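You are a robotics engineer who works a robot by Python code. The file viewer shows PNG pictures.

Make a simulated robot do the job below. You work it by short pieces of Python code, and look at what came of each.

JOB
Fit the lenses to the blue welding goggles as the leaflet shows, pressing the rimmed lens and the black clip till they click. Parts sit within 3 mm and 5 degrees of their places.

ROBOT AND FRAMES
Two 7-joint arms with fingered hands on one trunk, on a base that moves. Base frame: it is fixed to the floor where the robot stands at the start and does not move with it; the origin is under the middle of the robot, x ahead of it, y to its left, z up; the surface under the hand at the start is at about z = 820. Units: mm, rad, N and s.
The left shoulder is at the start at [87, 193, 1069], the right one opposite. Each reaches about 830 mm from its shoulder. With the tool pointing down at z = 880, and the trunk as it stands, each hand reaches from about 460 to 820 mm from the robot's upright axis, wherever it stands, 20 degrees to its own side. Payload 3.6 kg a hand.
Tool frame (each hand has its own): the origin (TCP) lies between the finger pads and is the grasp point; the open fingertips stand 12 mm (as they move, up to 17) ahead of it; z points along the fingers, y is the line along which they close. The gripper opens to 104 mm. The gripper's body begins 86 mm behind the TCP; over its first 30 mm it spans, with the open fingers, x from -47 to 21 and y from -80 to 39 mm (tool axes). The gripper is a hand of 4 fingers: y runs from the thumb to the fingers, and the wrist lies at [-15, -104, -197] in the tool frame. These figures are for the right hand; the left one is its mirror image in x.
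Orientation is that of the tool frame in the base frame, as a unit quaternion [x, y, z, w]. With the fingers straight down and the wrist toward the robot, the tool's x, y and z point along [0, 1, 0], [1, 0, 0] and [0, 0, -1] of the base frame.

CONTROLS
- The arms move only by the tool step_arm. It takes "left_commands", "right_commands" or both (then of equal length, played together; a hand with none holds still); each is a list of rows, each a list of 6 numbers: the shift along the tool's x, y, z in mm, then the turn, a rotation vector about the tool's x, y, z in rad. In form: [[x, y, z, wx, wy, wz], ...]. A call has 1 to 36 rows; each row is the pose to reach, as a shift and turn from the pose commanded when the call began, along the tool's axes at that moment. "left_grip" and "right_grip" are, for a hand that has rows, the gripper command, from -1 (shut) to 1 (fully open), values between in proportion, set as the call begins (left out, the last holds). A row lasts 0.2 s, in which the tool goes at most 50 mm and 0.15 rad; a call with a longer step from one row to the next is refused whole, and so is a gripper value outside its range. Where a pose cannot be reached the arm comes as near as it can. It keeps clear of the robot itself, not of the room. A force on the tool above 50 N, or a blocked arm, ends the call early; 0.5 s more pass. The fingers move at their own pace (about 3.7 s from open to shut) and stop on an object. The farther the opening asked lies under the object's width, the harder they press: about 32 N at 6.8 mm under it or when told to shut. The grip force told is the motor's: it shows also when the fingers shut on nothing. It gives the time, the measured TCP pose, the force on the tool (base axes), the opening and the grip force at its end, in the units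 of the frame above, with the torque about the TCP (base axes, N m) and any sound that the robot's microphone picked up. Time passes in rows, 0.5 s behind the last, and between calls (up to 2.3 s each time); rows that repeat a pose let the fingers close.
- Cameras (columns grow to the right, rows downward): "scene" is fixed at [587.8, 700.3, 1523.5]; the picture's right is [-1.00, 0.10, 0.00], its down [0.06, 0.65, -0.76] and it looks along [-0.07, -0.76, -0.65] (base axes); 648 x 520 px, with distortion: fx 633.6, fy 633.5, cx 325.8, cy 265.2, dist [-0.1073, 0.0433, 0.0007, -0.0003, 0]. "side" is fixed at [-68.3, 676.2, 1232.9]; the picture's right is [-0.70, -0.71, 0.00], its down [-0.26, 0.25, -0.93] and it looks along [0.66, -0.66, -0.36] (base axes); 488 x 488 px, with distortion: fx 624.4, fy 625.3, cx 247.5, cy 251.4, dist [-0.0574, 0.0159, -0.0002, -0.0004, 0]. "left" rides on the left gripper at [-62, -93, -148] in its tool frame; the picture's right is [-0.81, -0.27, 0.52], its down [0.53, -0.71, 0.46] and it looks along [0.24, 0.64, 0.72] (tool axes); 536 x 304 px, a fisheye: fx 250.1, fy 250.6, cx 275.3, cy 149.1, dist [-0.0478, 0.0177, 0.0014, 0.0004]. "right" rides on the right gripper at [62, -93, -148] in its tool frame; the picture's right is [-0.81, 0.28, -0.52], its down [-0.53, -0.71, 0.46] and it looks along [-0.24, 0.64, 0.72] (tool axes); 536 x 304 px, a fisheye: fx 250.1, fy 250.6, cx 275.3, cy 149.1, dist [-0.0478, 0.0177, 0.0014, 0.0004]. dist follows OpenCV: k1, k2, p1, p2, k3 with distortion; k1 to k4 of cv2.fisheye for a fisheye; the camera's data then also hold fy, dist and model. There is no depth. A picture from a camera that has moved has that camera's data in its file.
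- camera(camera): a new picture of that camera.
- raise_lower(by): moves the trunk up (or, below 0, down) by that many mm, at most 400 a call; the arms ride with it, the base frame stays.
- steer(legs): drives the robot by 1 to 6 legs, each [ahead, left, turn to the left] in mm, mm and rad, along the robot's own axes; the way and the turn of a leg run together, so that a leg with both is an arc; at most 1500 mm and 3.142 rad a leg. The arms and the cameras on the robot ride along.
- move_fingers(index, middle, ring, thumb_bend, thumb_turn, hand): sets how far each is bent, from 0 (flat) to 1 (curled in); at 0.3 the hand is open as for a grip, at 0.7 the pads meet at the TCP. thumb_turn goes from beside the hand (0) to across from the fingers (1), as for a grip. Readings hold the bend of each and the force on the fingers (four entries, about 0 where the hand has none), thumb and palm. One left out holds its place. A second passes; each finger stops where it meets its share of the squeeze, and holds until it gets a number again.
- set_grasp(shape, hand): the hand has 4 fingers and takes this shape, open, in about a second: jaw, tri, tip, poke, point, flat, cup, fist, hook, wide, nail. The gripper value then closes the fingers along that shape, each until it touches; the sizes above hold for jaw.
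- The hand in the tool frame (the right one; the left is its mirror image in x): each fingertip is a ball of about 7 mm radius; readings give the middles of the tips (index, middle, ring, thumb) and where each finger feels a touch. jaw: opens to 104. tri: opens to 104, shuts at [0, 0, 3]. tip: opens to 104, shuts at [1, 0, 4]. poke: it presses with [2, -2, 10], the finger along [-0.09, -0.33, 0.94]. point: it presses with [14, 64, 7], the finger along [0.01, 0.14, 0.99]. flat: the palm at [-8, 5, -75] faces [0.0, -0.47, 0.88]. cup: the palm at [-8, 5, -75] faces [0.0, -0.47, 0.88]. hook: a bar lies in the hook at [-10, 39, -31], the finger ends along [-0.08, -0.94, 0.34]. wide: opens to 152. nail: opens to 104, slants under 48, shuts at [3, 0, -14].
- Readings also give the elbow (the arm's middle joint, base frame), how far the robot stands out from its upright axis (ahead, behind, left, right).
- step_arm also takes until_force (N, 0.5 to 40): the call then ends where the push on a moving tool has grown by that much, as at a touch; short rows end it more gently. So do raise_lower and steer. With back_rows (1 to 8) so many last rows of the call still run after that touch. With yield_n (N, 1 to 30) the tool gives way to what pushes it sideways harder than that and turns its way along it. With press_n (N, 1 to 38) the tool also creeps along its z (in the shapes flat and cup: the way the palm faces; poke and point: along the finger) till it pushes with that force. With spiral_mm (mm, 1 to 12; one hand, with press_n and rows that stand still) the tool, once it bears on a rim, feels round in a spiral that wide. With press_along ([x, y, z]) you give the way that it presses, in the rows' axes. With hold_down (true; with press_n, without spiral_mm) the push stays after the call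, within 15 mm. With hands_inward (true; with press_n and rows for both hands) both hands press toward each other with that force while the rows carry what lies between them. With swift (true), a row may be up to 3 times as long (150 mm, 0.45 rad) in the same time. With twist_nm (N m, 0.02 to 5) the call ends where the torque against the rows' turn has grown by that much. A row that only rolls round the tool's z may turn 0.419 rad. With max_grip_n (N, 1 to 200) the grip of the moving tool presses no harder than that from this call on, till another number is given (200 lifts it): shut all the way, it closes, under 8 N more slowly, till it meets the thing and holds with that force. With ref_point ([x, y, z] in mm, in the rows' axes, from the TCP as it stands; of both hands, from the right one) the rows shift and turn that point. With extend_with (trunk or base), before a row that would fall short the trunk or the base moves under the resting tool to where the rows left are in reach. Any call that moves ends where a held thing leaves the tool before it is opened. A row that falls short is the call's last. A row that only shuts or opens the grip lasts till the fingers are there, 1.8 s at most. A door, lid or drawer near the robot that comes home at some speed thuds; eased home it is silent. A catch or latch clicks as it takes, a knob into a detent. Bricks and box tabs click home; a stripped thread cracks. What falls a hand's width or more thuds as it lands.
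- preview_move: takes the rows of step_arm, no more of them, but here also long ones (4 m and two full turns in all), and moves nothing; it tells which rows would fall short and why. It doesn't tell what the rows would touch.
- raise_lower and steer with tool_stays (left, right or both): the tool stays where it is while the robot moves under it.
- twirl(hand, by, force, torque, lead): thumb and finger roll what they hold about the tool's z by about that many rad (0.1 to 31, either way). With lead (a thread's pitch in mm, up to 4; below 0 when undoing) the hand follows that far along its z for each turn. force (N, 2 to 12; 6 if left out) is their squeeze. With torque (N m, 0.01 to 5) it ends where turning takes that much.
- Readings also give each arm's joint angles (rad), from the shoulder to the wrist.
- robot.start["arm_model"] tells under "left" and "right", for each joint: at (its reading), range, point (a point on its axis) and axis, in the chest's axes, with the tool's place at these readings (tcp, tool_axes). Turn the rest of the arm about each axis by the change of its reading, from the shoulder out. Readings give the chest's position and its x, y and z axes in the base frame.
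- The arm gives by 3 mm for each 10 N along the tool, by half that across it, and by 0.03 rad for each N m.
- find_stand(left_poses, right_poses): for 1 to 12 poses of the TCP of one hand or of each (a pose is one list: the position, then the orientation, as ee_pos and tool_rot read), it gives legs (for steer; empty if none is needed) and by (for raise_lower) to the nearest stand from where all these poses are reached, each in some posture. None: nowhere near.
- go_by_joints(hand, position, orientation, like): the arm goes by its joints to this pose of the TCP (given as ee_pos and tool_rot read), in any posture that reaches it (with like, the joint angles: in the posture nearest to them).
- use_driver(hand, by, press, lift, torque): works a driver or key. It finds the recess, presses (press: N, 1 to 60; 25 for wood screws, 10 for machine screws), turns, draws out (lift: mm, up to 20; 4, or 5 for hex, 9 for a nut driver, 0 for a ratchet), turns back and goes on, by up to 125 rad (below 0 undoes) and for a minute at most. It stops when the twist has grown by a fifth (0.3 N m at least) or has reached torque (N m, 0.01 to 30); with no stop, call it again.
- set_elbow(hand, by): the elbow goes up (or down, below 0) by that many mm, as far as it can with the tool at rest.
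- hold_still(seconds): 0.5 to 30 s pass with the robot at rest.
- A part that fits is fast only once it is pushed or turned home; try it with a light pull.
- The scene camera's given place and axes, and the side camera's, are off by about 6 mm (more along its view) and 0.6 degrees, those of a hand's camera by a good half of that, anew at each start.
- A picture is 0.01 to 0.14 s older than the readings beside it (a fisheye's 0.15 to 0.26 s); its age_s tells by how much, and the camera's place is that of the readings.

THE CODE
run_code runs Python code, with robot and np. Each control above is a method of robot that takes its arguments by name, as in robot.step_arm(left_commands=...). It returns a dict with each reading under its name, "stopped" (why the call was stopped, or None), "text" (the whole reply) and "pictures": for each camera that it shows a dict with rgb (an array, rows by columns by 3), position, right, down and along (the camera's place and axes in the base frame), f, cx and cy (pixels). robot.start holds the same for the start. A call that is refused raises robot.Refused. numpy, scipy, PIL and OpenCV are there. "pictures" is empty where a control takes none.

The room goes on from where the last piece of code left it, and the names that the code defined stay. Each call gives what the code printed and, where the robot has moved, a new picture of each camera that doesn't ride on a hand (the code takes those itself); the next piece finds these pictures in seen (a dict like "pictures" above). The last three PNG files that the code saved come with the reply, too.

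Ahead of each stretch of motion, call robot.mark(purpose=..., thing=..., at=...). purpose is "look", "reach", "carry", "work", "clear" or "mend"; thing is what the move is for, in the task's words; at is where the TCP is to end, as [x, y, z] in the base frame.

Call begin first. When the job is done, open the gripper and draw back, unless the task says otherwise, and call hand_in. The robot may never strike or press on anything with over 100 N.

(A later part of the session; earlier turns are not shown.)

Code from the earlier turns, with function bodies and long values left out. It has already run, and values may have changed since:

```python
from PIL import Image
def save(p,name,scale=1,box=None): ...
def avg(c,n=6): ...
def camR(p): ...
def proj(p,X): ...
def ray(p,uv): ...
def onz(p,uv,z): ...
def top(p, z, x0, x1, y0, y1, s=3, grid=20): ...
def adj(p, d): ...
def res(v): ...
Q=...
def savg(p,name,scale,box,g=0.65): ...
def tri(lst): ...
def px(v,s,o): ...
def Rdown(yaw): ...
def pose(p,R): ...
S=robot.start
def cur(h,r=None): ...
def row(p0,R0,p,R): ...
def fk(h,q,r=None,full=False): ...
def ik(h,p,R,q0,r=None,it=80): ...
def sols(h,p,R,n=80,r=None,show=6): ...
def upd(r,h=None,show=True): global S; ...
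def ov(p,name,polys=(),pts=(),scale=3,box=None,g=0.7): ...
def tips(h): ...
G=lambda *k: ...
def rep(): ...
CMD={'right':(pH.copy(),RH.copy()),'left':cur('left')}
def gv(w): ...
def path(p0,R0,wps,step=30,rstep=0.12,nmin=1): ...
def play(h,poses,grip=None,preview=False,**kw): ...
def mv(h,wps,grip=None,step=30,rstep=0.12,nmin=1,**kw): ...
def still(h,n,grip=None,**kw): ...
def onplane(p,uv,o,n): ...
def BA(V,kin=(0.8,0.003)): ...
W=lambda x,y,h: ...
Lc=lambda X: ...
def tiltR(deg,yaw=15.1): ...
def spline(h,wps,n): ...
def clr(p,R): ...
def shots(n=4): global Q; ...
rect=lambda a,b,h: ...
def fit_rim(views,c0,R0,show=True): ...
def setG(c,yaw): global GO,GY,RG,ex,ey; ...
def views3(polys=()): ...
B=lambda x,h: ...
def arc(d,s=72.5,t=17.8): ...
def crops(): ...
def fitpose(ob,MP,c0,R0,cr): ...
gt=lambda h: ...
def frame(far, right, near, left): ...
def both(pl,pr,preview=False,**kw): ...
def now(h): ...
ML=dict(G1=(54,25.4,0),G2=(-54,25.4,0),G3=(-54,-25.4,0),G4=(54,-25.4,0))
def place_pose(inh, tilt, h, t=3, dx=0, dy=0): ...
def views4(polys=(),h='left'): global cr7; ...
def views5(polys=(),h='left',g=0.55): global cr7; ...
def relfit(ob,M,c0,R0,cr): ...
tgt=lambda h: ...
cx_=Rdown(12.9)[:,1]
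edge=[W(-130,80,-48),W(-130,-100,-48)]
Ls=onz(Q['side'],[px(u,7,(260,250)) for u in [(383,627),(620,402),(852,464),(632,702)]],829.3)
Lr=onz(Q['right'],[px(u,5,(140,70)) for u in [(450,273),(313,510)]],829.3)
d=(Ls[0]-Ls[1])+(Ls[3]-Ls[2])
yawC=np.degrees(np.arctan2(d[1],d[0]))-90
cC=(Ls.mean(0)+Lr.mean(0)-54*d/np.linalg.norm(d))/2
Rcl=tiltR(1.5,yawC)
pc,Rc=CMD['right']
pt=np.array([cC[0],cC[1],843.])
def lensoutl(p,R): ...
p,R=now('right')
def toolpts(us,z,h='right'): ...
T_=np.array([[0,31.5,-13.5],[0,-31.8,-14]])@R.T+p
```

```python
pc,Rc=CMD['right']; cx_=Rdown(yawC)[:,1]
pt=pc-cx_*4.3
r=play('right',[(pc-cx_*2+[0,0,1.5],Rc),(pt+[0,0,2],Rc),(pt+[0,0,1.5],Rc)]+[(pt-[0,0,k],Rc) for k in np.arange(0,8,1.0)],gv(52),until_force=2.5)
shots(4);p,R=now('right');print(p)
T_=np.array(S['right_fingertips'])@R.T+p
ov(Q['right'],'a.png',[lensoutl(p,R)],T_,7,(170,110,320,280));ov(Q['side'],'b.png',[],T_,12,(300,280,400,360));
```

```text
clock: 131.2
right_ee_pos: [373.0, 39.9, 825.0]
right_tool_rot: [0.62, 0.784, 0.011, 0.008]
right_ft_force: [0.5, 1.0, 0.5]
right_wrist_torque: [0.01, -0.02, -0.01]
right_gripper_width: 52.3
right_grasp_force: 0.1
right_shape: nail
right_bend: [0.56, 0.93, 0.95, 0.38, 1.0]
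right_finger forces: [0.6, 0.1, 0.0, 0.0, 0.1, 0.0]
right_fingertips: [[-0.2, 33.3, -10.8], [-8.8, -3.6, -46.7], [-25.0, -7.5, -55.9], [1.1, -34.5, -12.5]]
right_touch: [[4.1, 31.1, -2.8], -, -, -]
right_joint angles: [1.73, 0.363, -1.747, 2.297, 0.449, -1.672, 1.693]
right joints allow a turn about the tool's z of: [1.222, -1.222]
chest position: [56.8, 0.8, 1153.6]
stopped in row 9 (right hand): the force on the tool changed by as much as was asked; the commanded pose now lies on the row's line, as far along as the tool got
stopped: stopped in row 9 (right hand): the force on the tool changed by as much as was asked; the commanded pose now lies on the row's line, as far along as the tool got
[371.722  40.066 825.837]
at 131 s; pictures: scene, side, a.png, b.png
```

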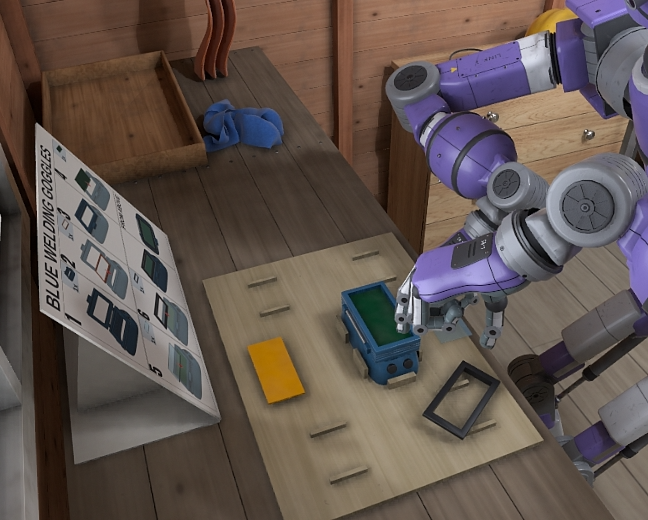

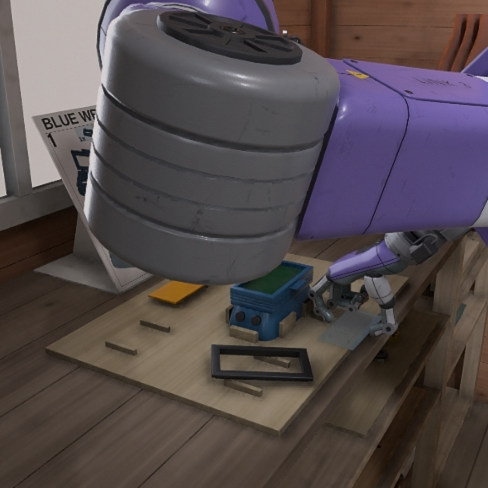

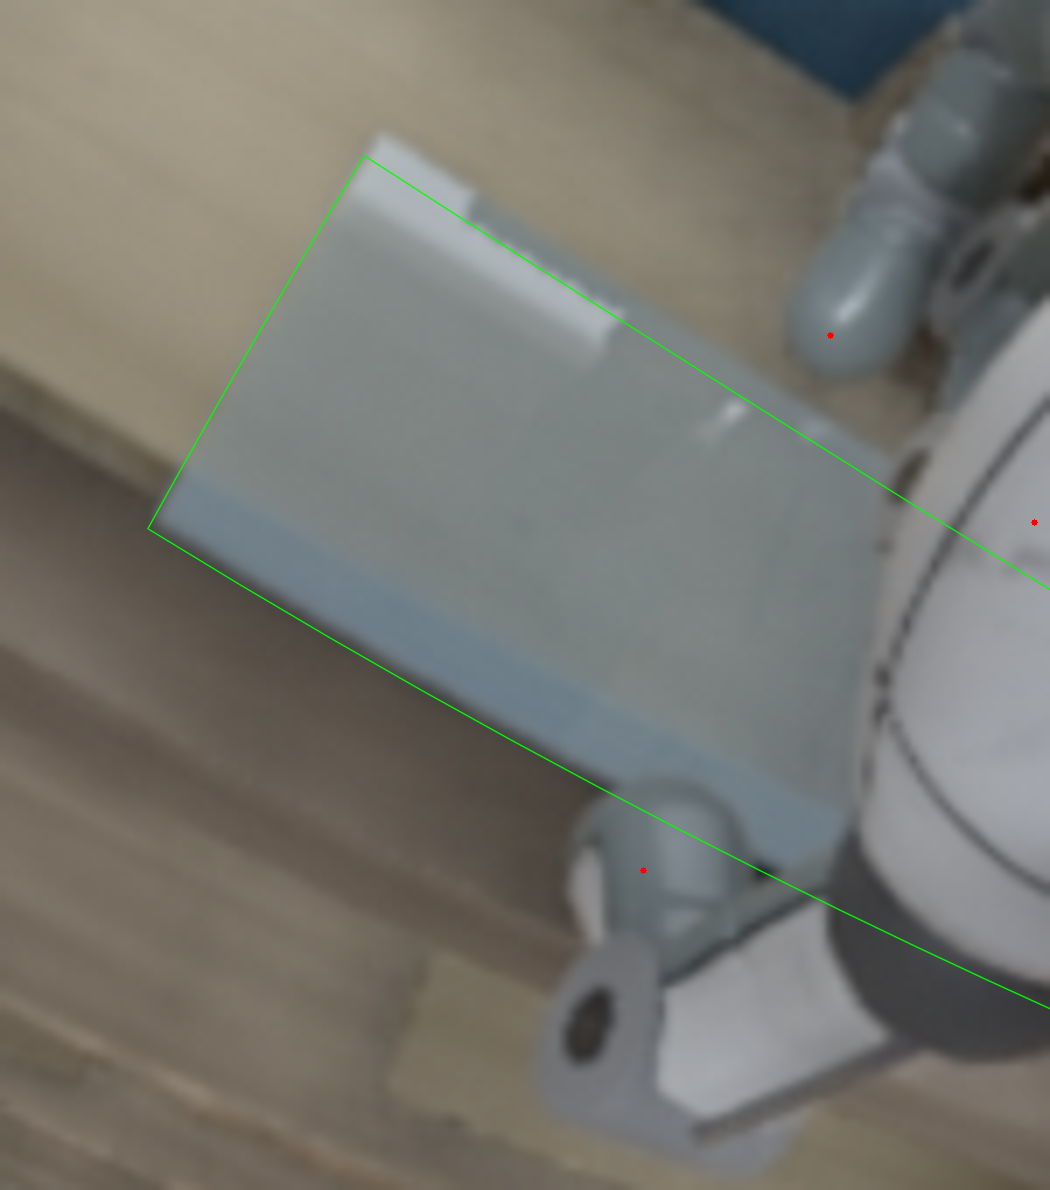

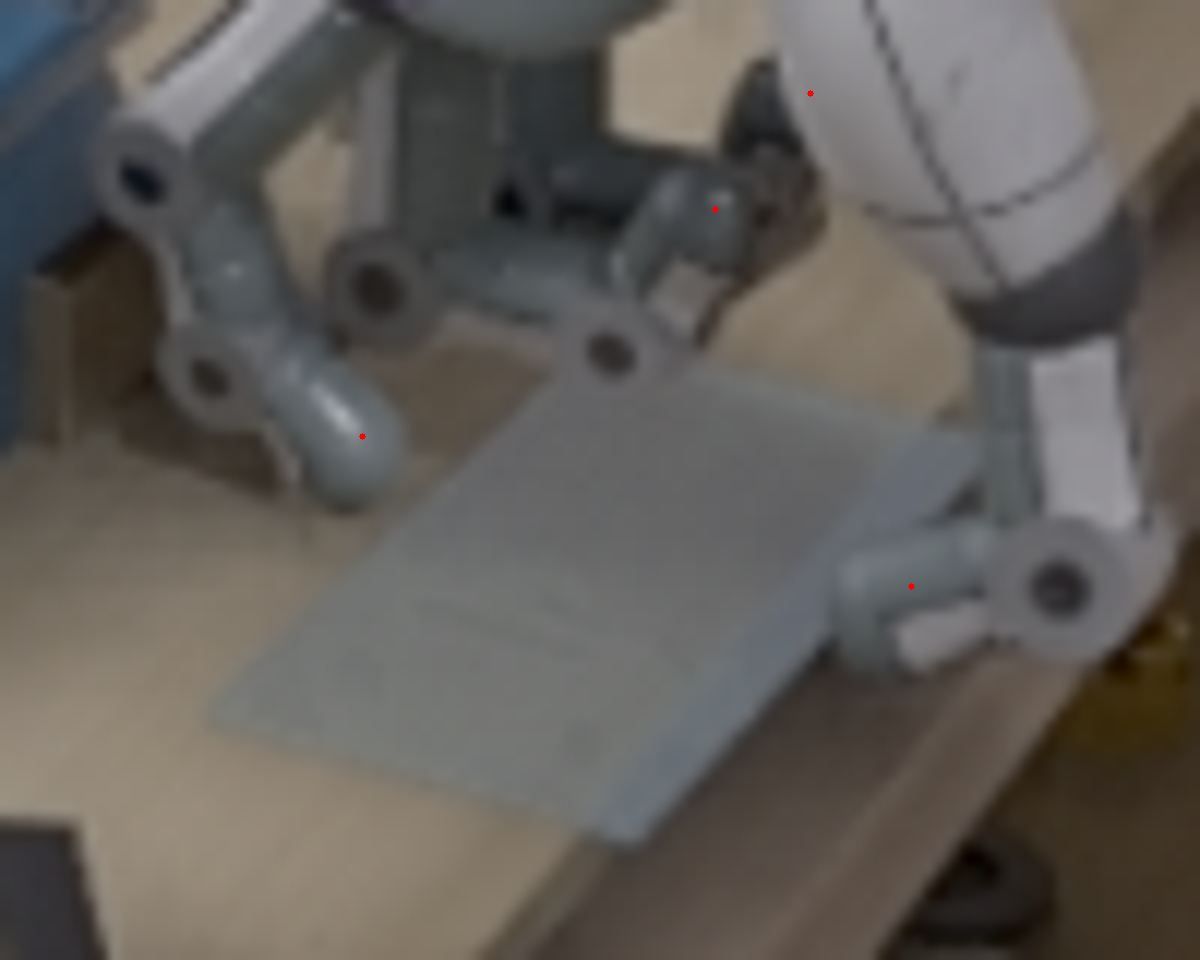

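```python
pc,Rc=CMD['right']
r=play('right',[(pc-cx_*k,Rc) for k in (0.5,1,1,1)],press_n=5)
r=still('right',5,gv(47),press_n=4,max_grip_n=7)
shots(4);p,R=now('right');print(p)
T_=np.array(S['right_fingertips'])@R.T+p
ov(Q['right'],'a.png',[lensoutl(p,R)],T_,7,(170,110,320,280));ov(Q['side'],'b.png',[],T_,12,(300,280,400,360));
```

```text
clock: 132.1
right_ee_pos: [371.3, 40.1, 823.8]
right_tool_rot: [0.62, 0.784, 0.015, 0.008]
right_ft_force: [0.5, 1.4, 5.8]
right_mean force: [0.25, 0.21, 5.44]
right_wrist_torque: [0.07, -0.19, -0.01]
right_gripper_width: 52.0
right_grasp_force: 0.0
right_shape: nail
right_bend: [0.56, 0.93, 0.95, 0.38, 1.0]
right_finger forces: [5.7, 0.0, 0.0, 0.0, 0.0, 0.0]
right_fingertips: [[-0.2, 33.3, -10.8], [-8.8, -3.6, -46.7], [-25.0, -7.5, -55.9], [1.1, -34.5, -12.5]]
right_touch: [[3.2, 30.7, -3.4], -, -, -]
right_joint angles: [1.724, 0.365, -1.751, 2.299, 0.435, -1.672, 1.696]
right joints allow a turn about the tool's z of: [1.222, -1.222]
chest position: [56.6, 0.8, 1153.6]
stopped: None
clock: 133.8
right_ee_pos: [371.6, 39.9, 823.8]
right_tool_rot: [0.62, 0.785, 0.012, 0.006]
right_ft_force: [-0.4, 0.0, 3.8]
right_mean force: [0.65, 0.2, 3.1]
right_wrist_torque: [0.03, -0.03, -0.02]
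right_gripper_width: 49.9
right_grasp_force: 7.0
right_shape: nail
right_bend: [0.61, 1.0, 1.0, 0.39, 1.0]
right_finger forces: [5.0, 0.1, 0.0, 0.0, 3.9, 0.0]
right_fingertips: [[1.3, 29.2, -13.2], [-8.8, -4.1, -58.0], [-25.2, -4.9, -64.1], [1.7, -30.3, -13.4]]
right_touch: [[-2.4, 26.5, -5.4], -, -, [1.1, -25.3, -7.7]]
right_joint angles: [1.723, 0.363, -1.751, 2.295, 0.442, -1.67, 1.693]
right joints allow a turn about the tool's z of: [1.222, -1.396]
chest position: [56.7, 0.8, 1153.6]
stopped: None
[370.182  40.39  822.524]
at 134 s; pictures: scene, side, a.png, b.png
```

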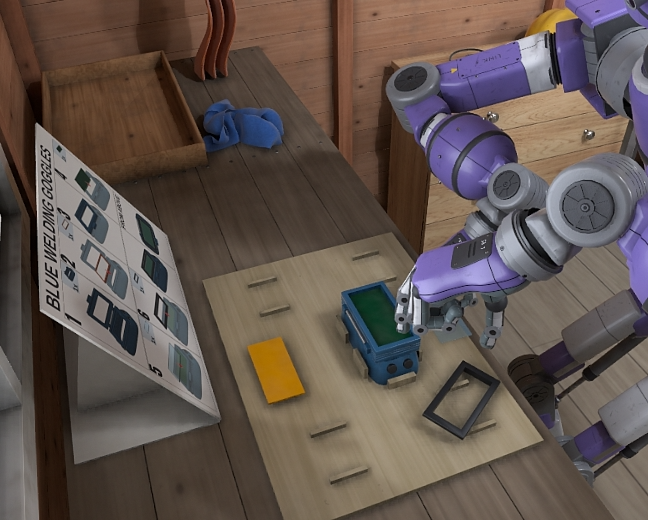

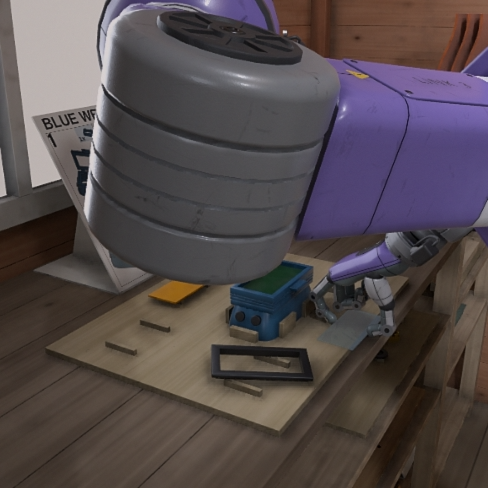

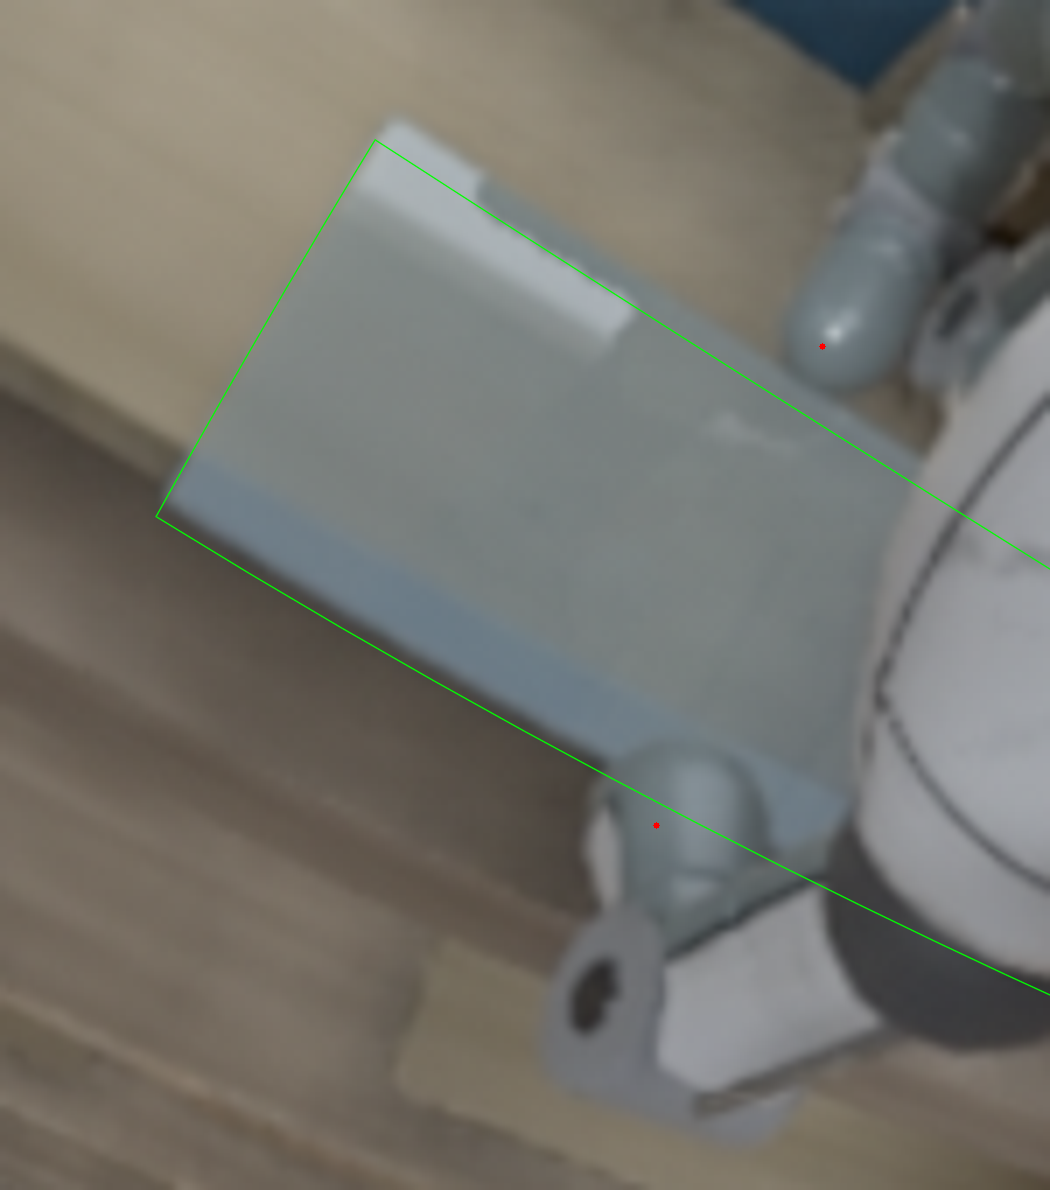

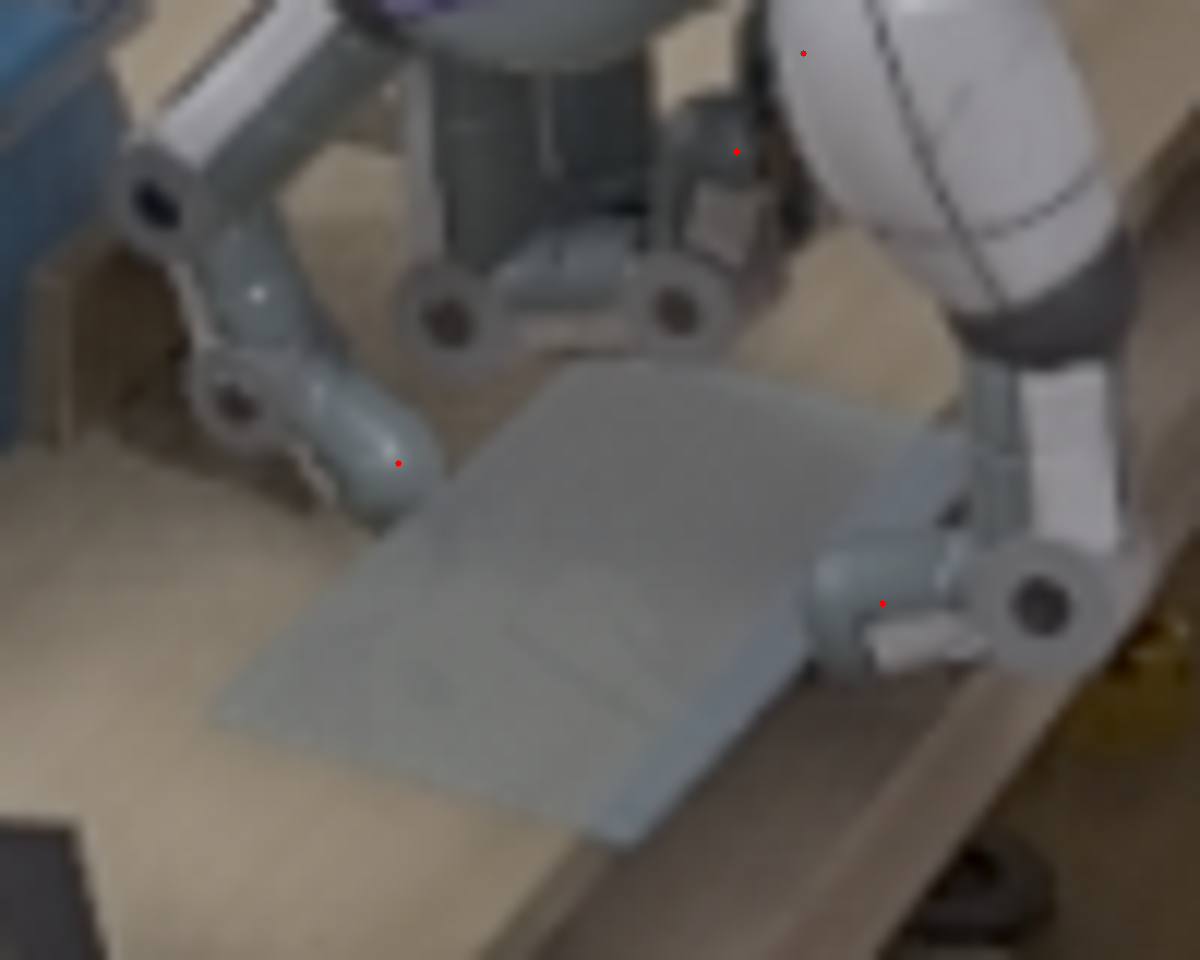

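```python
robot.mark(purpose='carry',thing='clear lens',at=W(0,0,7).round(1).tolist())
pc,Rc=CMD['right']
r=mv('right',[(pc+[0,0,8],Rc),(pc+[-2,0,32],Rc)],gv(38),step=8,nmin=2)
shots(4);p,R=now('right');print(p)
ov(Q['right'],'a.png',[],[],7,(170,110,320,280));ov(Q['side'],'b.png',[],[],12,(300,260,400,340));
```

```text
clock: 135.5
right_ee_pos: [368.7, 40.7, 854.1]
right_tool_rot: [0.62, 0.785, 0.012, 0.006]
right_ft_force: [-0.8, 0.6, -0.1]
right_wrist_torque: [-0.01, 0.01, 0.01]
right_gripper_width: 43.6
right_grasp_force: 6.9
right_shape: nail
right_bend: [0.62, 1.0, 1.0, 0.41, 1.0]
right_finger forces: [6.0, 0.0, 0.0, 0.0, 6.9, 0.1]
right_fingertips: [[0.4, 30.0, -14.4], [-9.2, -1.8, -58.2], [-25.0, -5.0, -66.1], [2.2, -30.0, -14.1]]
right_touch: [[-2.1, 26.0, -7.9], -, -, [3.6, -25.1, -7.9]]
right_joint angles: [1.759, 0.356, -1.676, 2.347, 0.524, -1.737, 1.681]
right joints allow a turn about the tool's z of: [1.222, -4.538]
chest position: [56.8, 0.7, 1153.6]
stopped: None
[367.379  40.293 853.473]
at 135 s; pictures: scene, side, a.png, b.png
```

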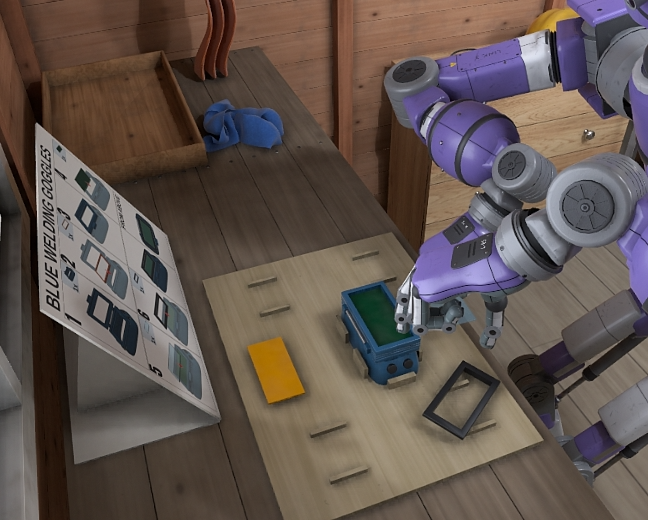

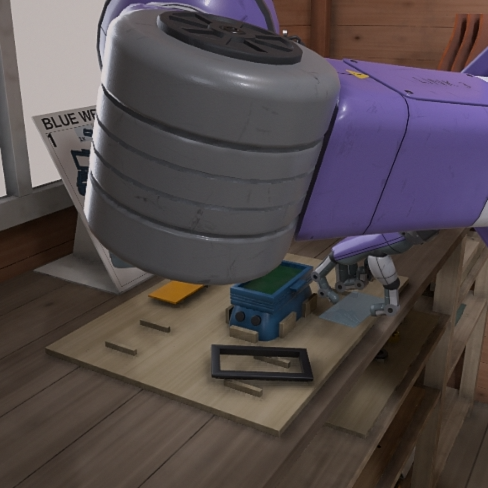

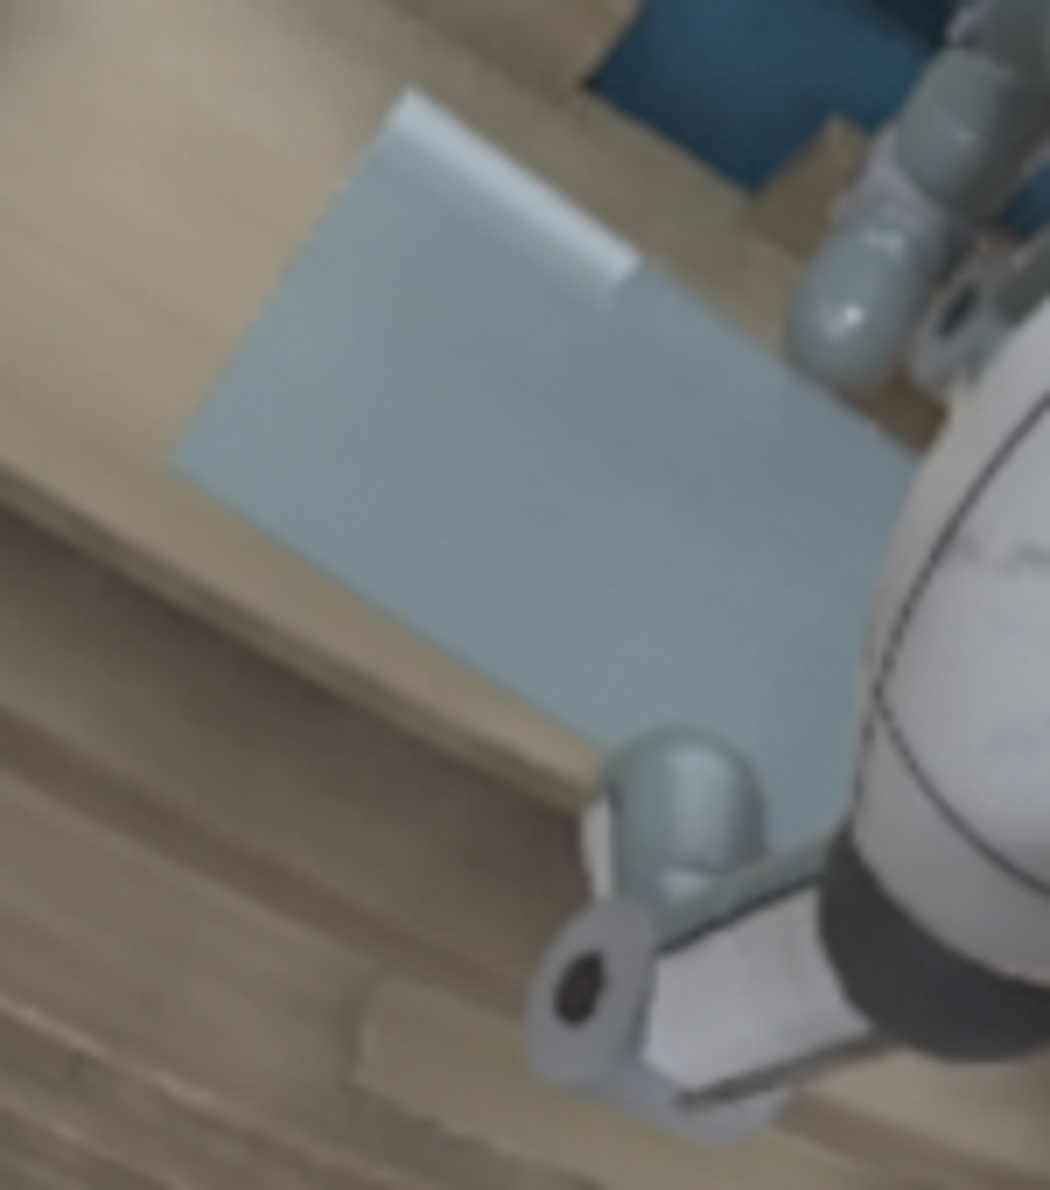

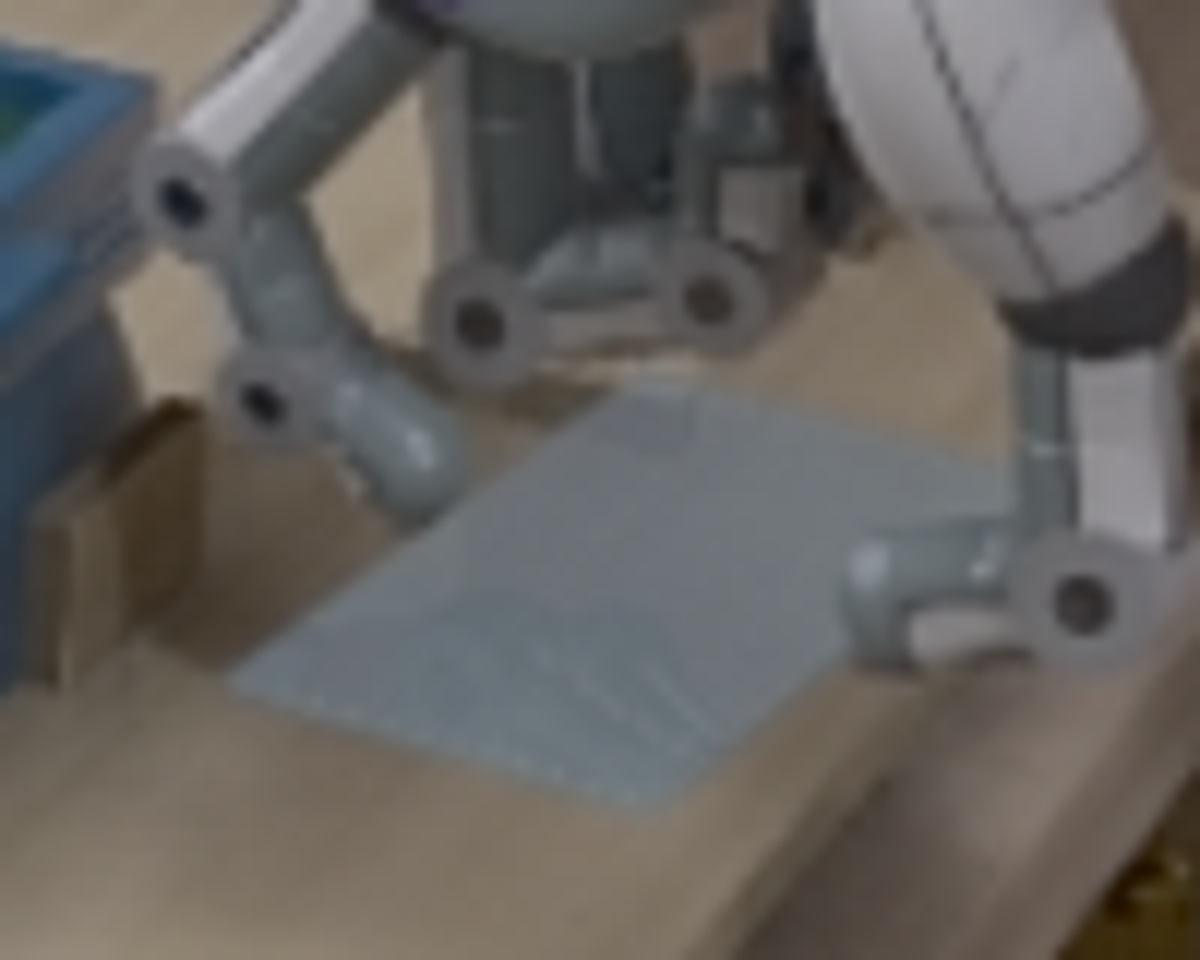

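```python
cr8=dict(right=(7,(170,110)),side=(12,(300,260)))
cL,RL=fitpose(dict(right=dict(G1=(411,81),G4=(163,464)),side=dict(G1=(220,686),G4=(652,818),G2=(650,368))),ML,p+R@[0,0,-8],R,cr8)
inh=(R.T@(cL-p),R.T@RL)
hv=place_pose(inh,5,22,t=1);print(hv[0])
pc,Rc=CMD['right']
pp=spline('right',[(pc+[2,0,38],Rc),(hv[0]+[-55,-22,14],hv[1]),hv],16)
r=play('right',pp)
shots(4);p,R=now('right');cL=p+R@inh[0];RL=R@inh[1];views5(h='right')
```

```text
rms 0.72 shift [1.039 2.575 1.382] deg [-2.601  2.462  2.218]
[472.819  86.491 895.046]
clock: 138.7
right_ee_pos: [463.5, 81.5, 897.5]
right_tool_rot: [0.594, 0.804, 0.002, 0.029]
right_ft_force: [0.4, 1.2, -0.3]
right_wrist_torque: [-0.01, -0.02, 0.02]
right_gripper_width: 37.0
right_grasp_force: 0.1
right_shape: nail
right_bend: [0.66, 0.94, 0.96, 0.45, 1.0]
right_finger forces: [0.0, 0.1, 0.1, 0.0, 0.0, 0.0]
right_fingertips: [[1.6, 26.1, -13.9], [-9.1, -3.5, -48.1], [-24.5, -8.6, -55.7], [1.5, -25.8, -15.3]]
right_joint angles: [1.878, 0.262, -1.543, 2.007, 0.688, -1.569, 1.401]
right joints allow a turn about the tool's z of: [1.92, -3.84]
chest position: [57.2, 0.1, 1154.5]
stopped in row 15 (right hand): the held thing left the tool; the commanded pose is now the measured one
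stopped: stopped in row 15 (right hand): the held thing left the tool; the commanded pose is now the measured one
at 139 s; pictures: scene, side, c.png, a.png, b.png
```

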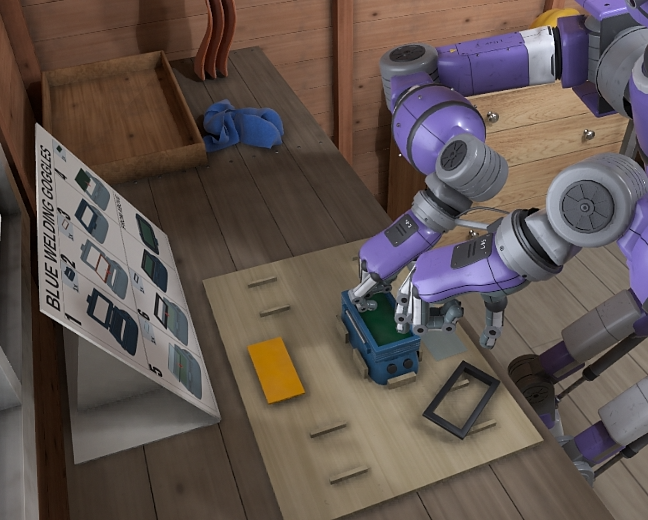

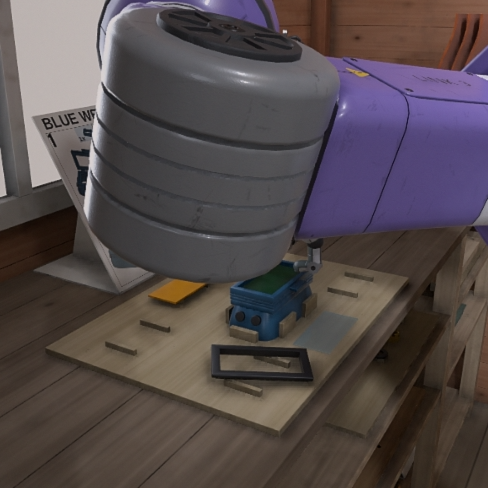

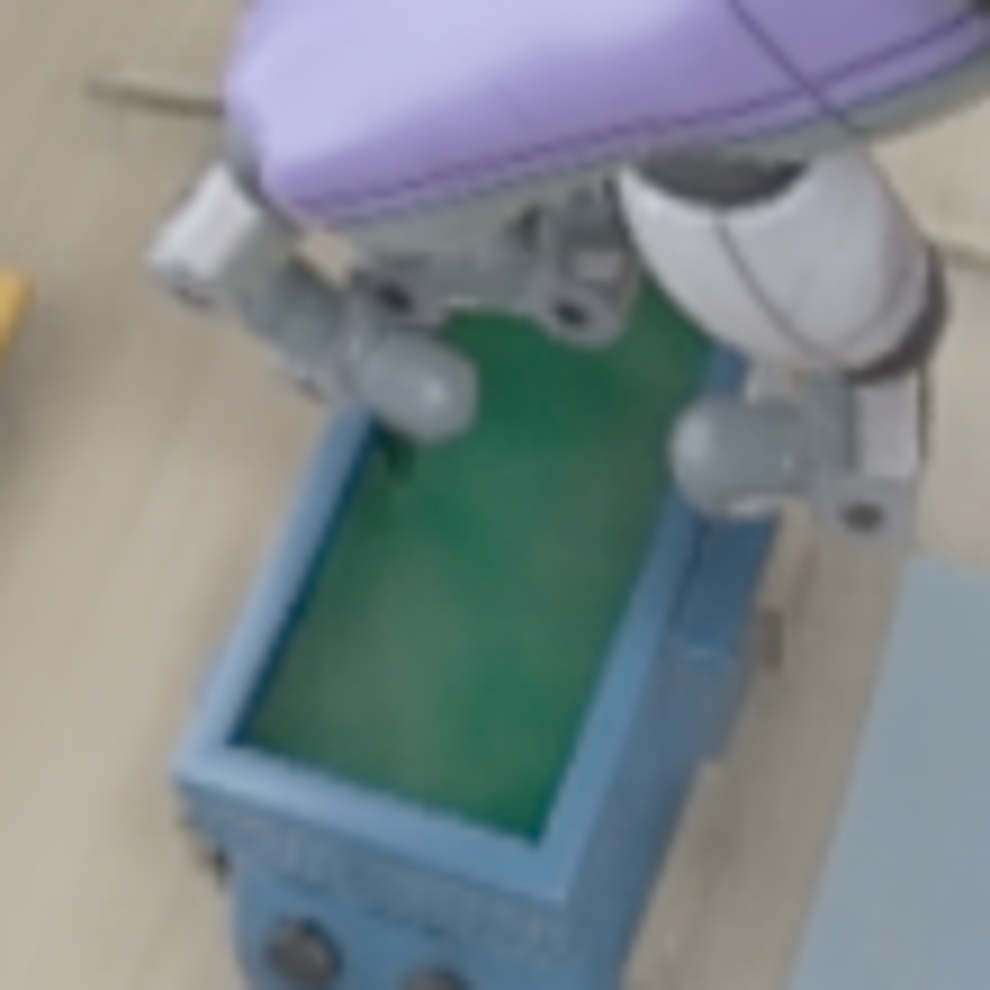

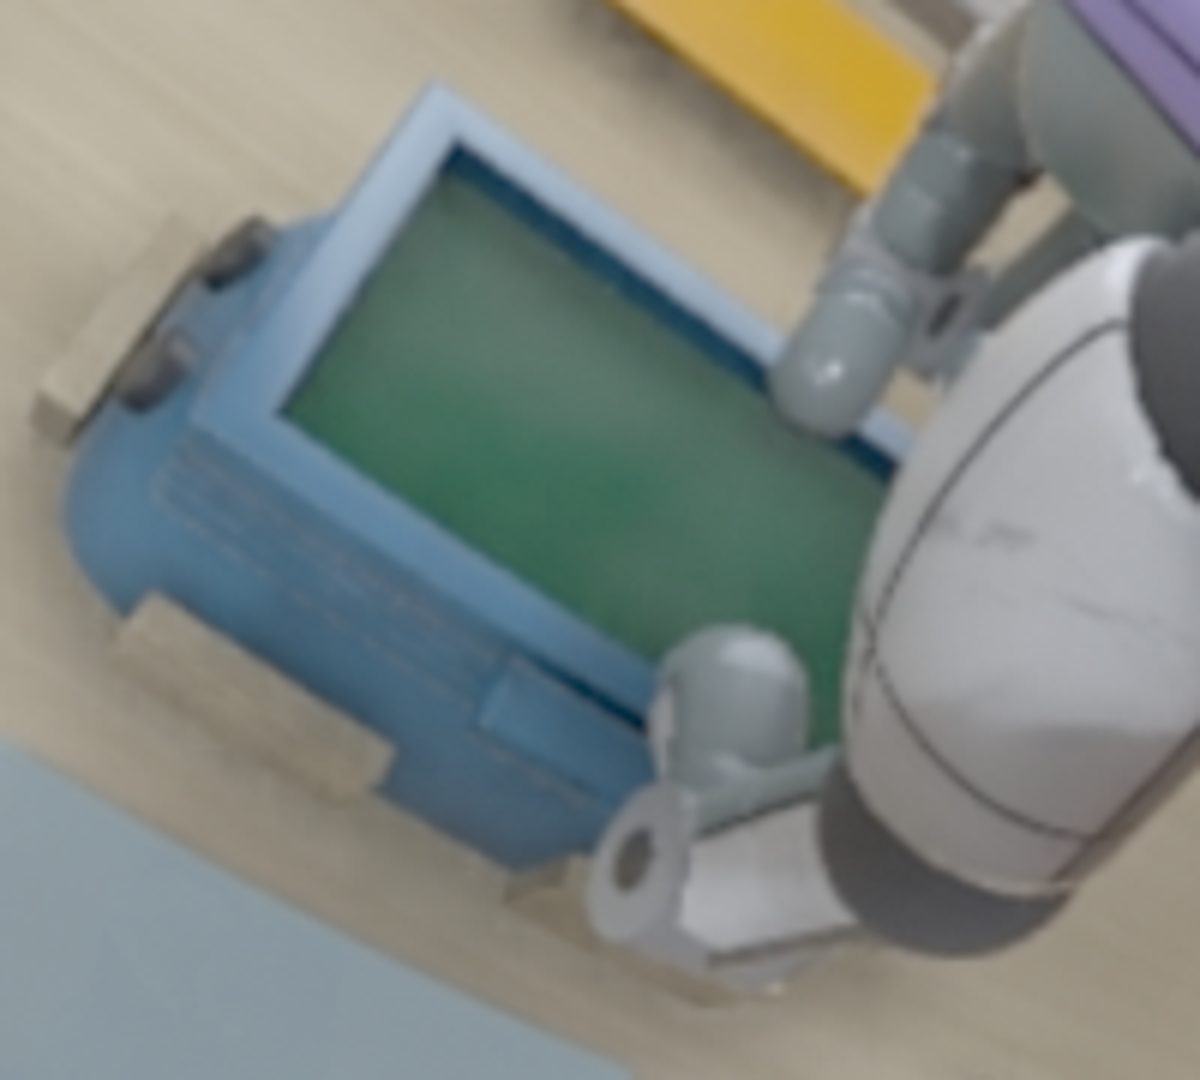

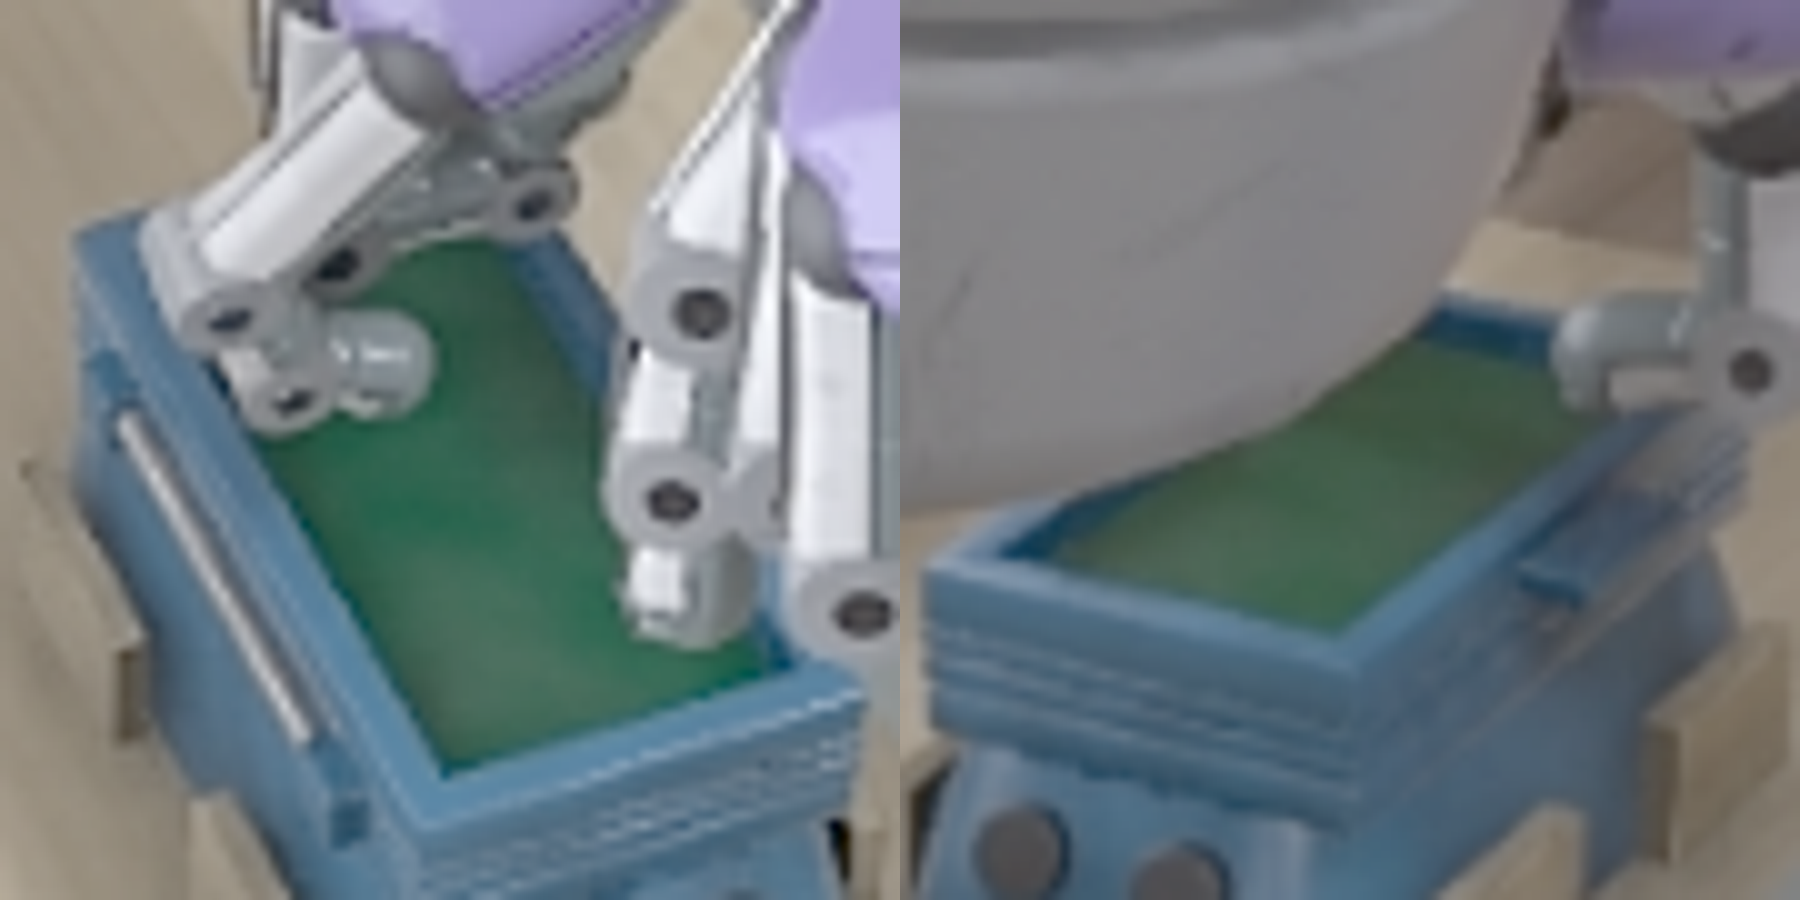

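```python
shots(4)
Image.fromarray(np.hstack([top(Q[c],829.3,310,450,0,170,5,10) for c in ['left','side']])).save('a.png')
savg(Q['side'],'b.png',8,(270,290,380,370));savg(Q['left'],'c.png',3,(200,0,536,304));
```

```text
at 139 s; pictures: a.png, b.png, c.png
```

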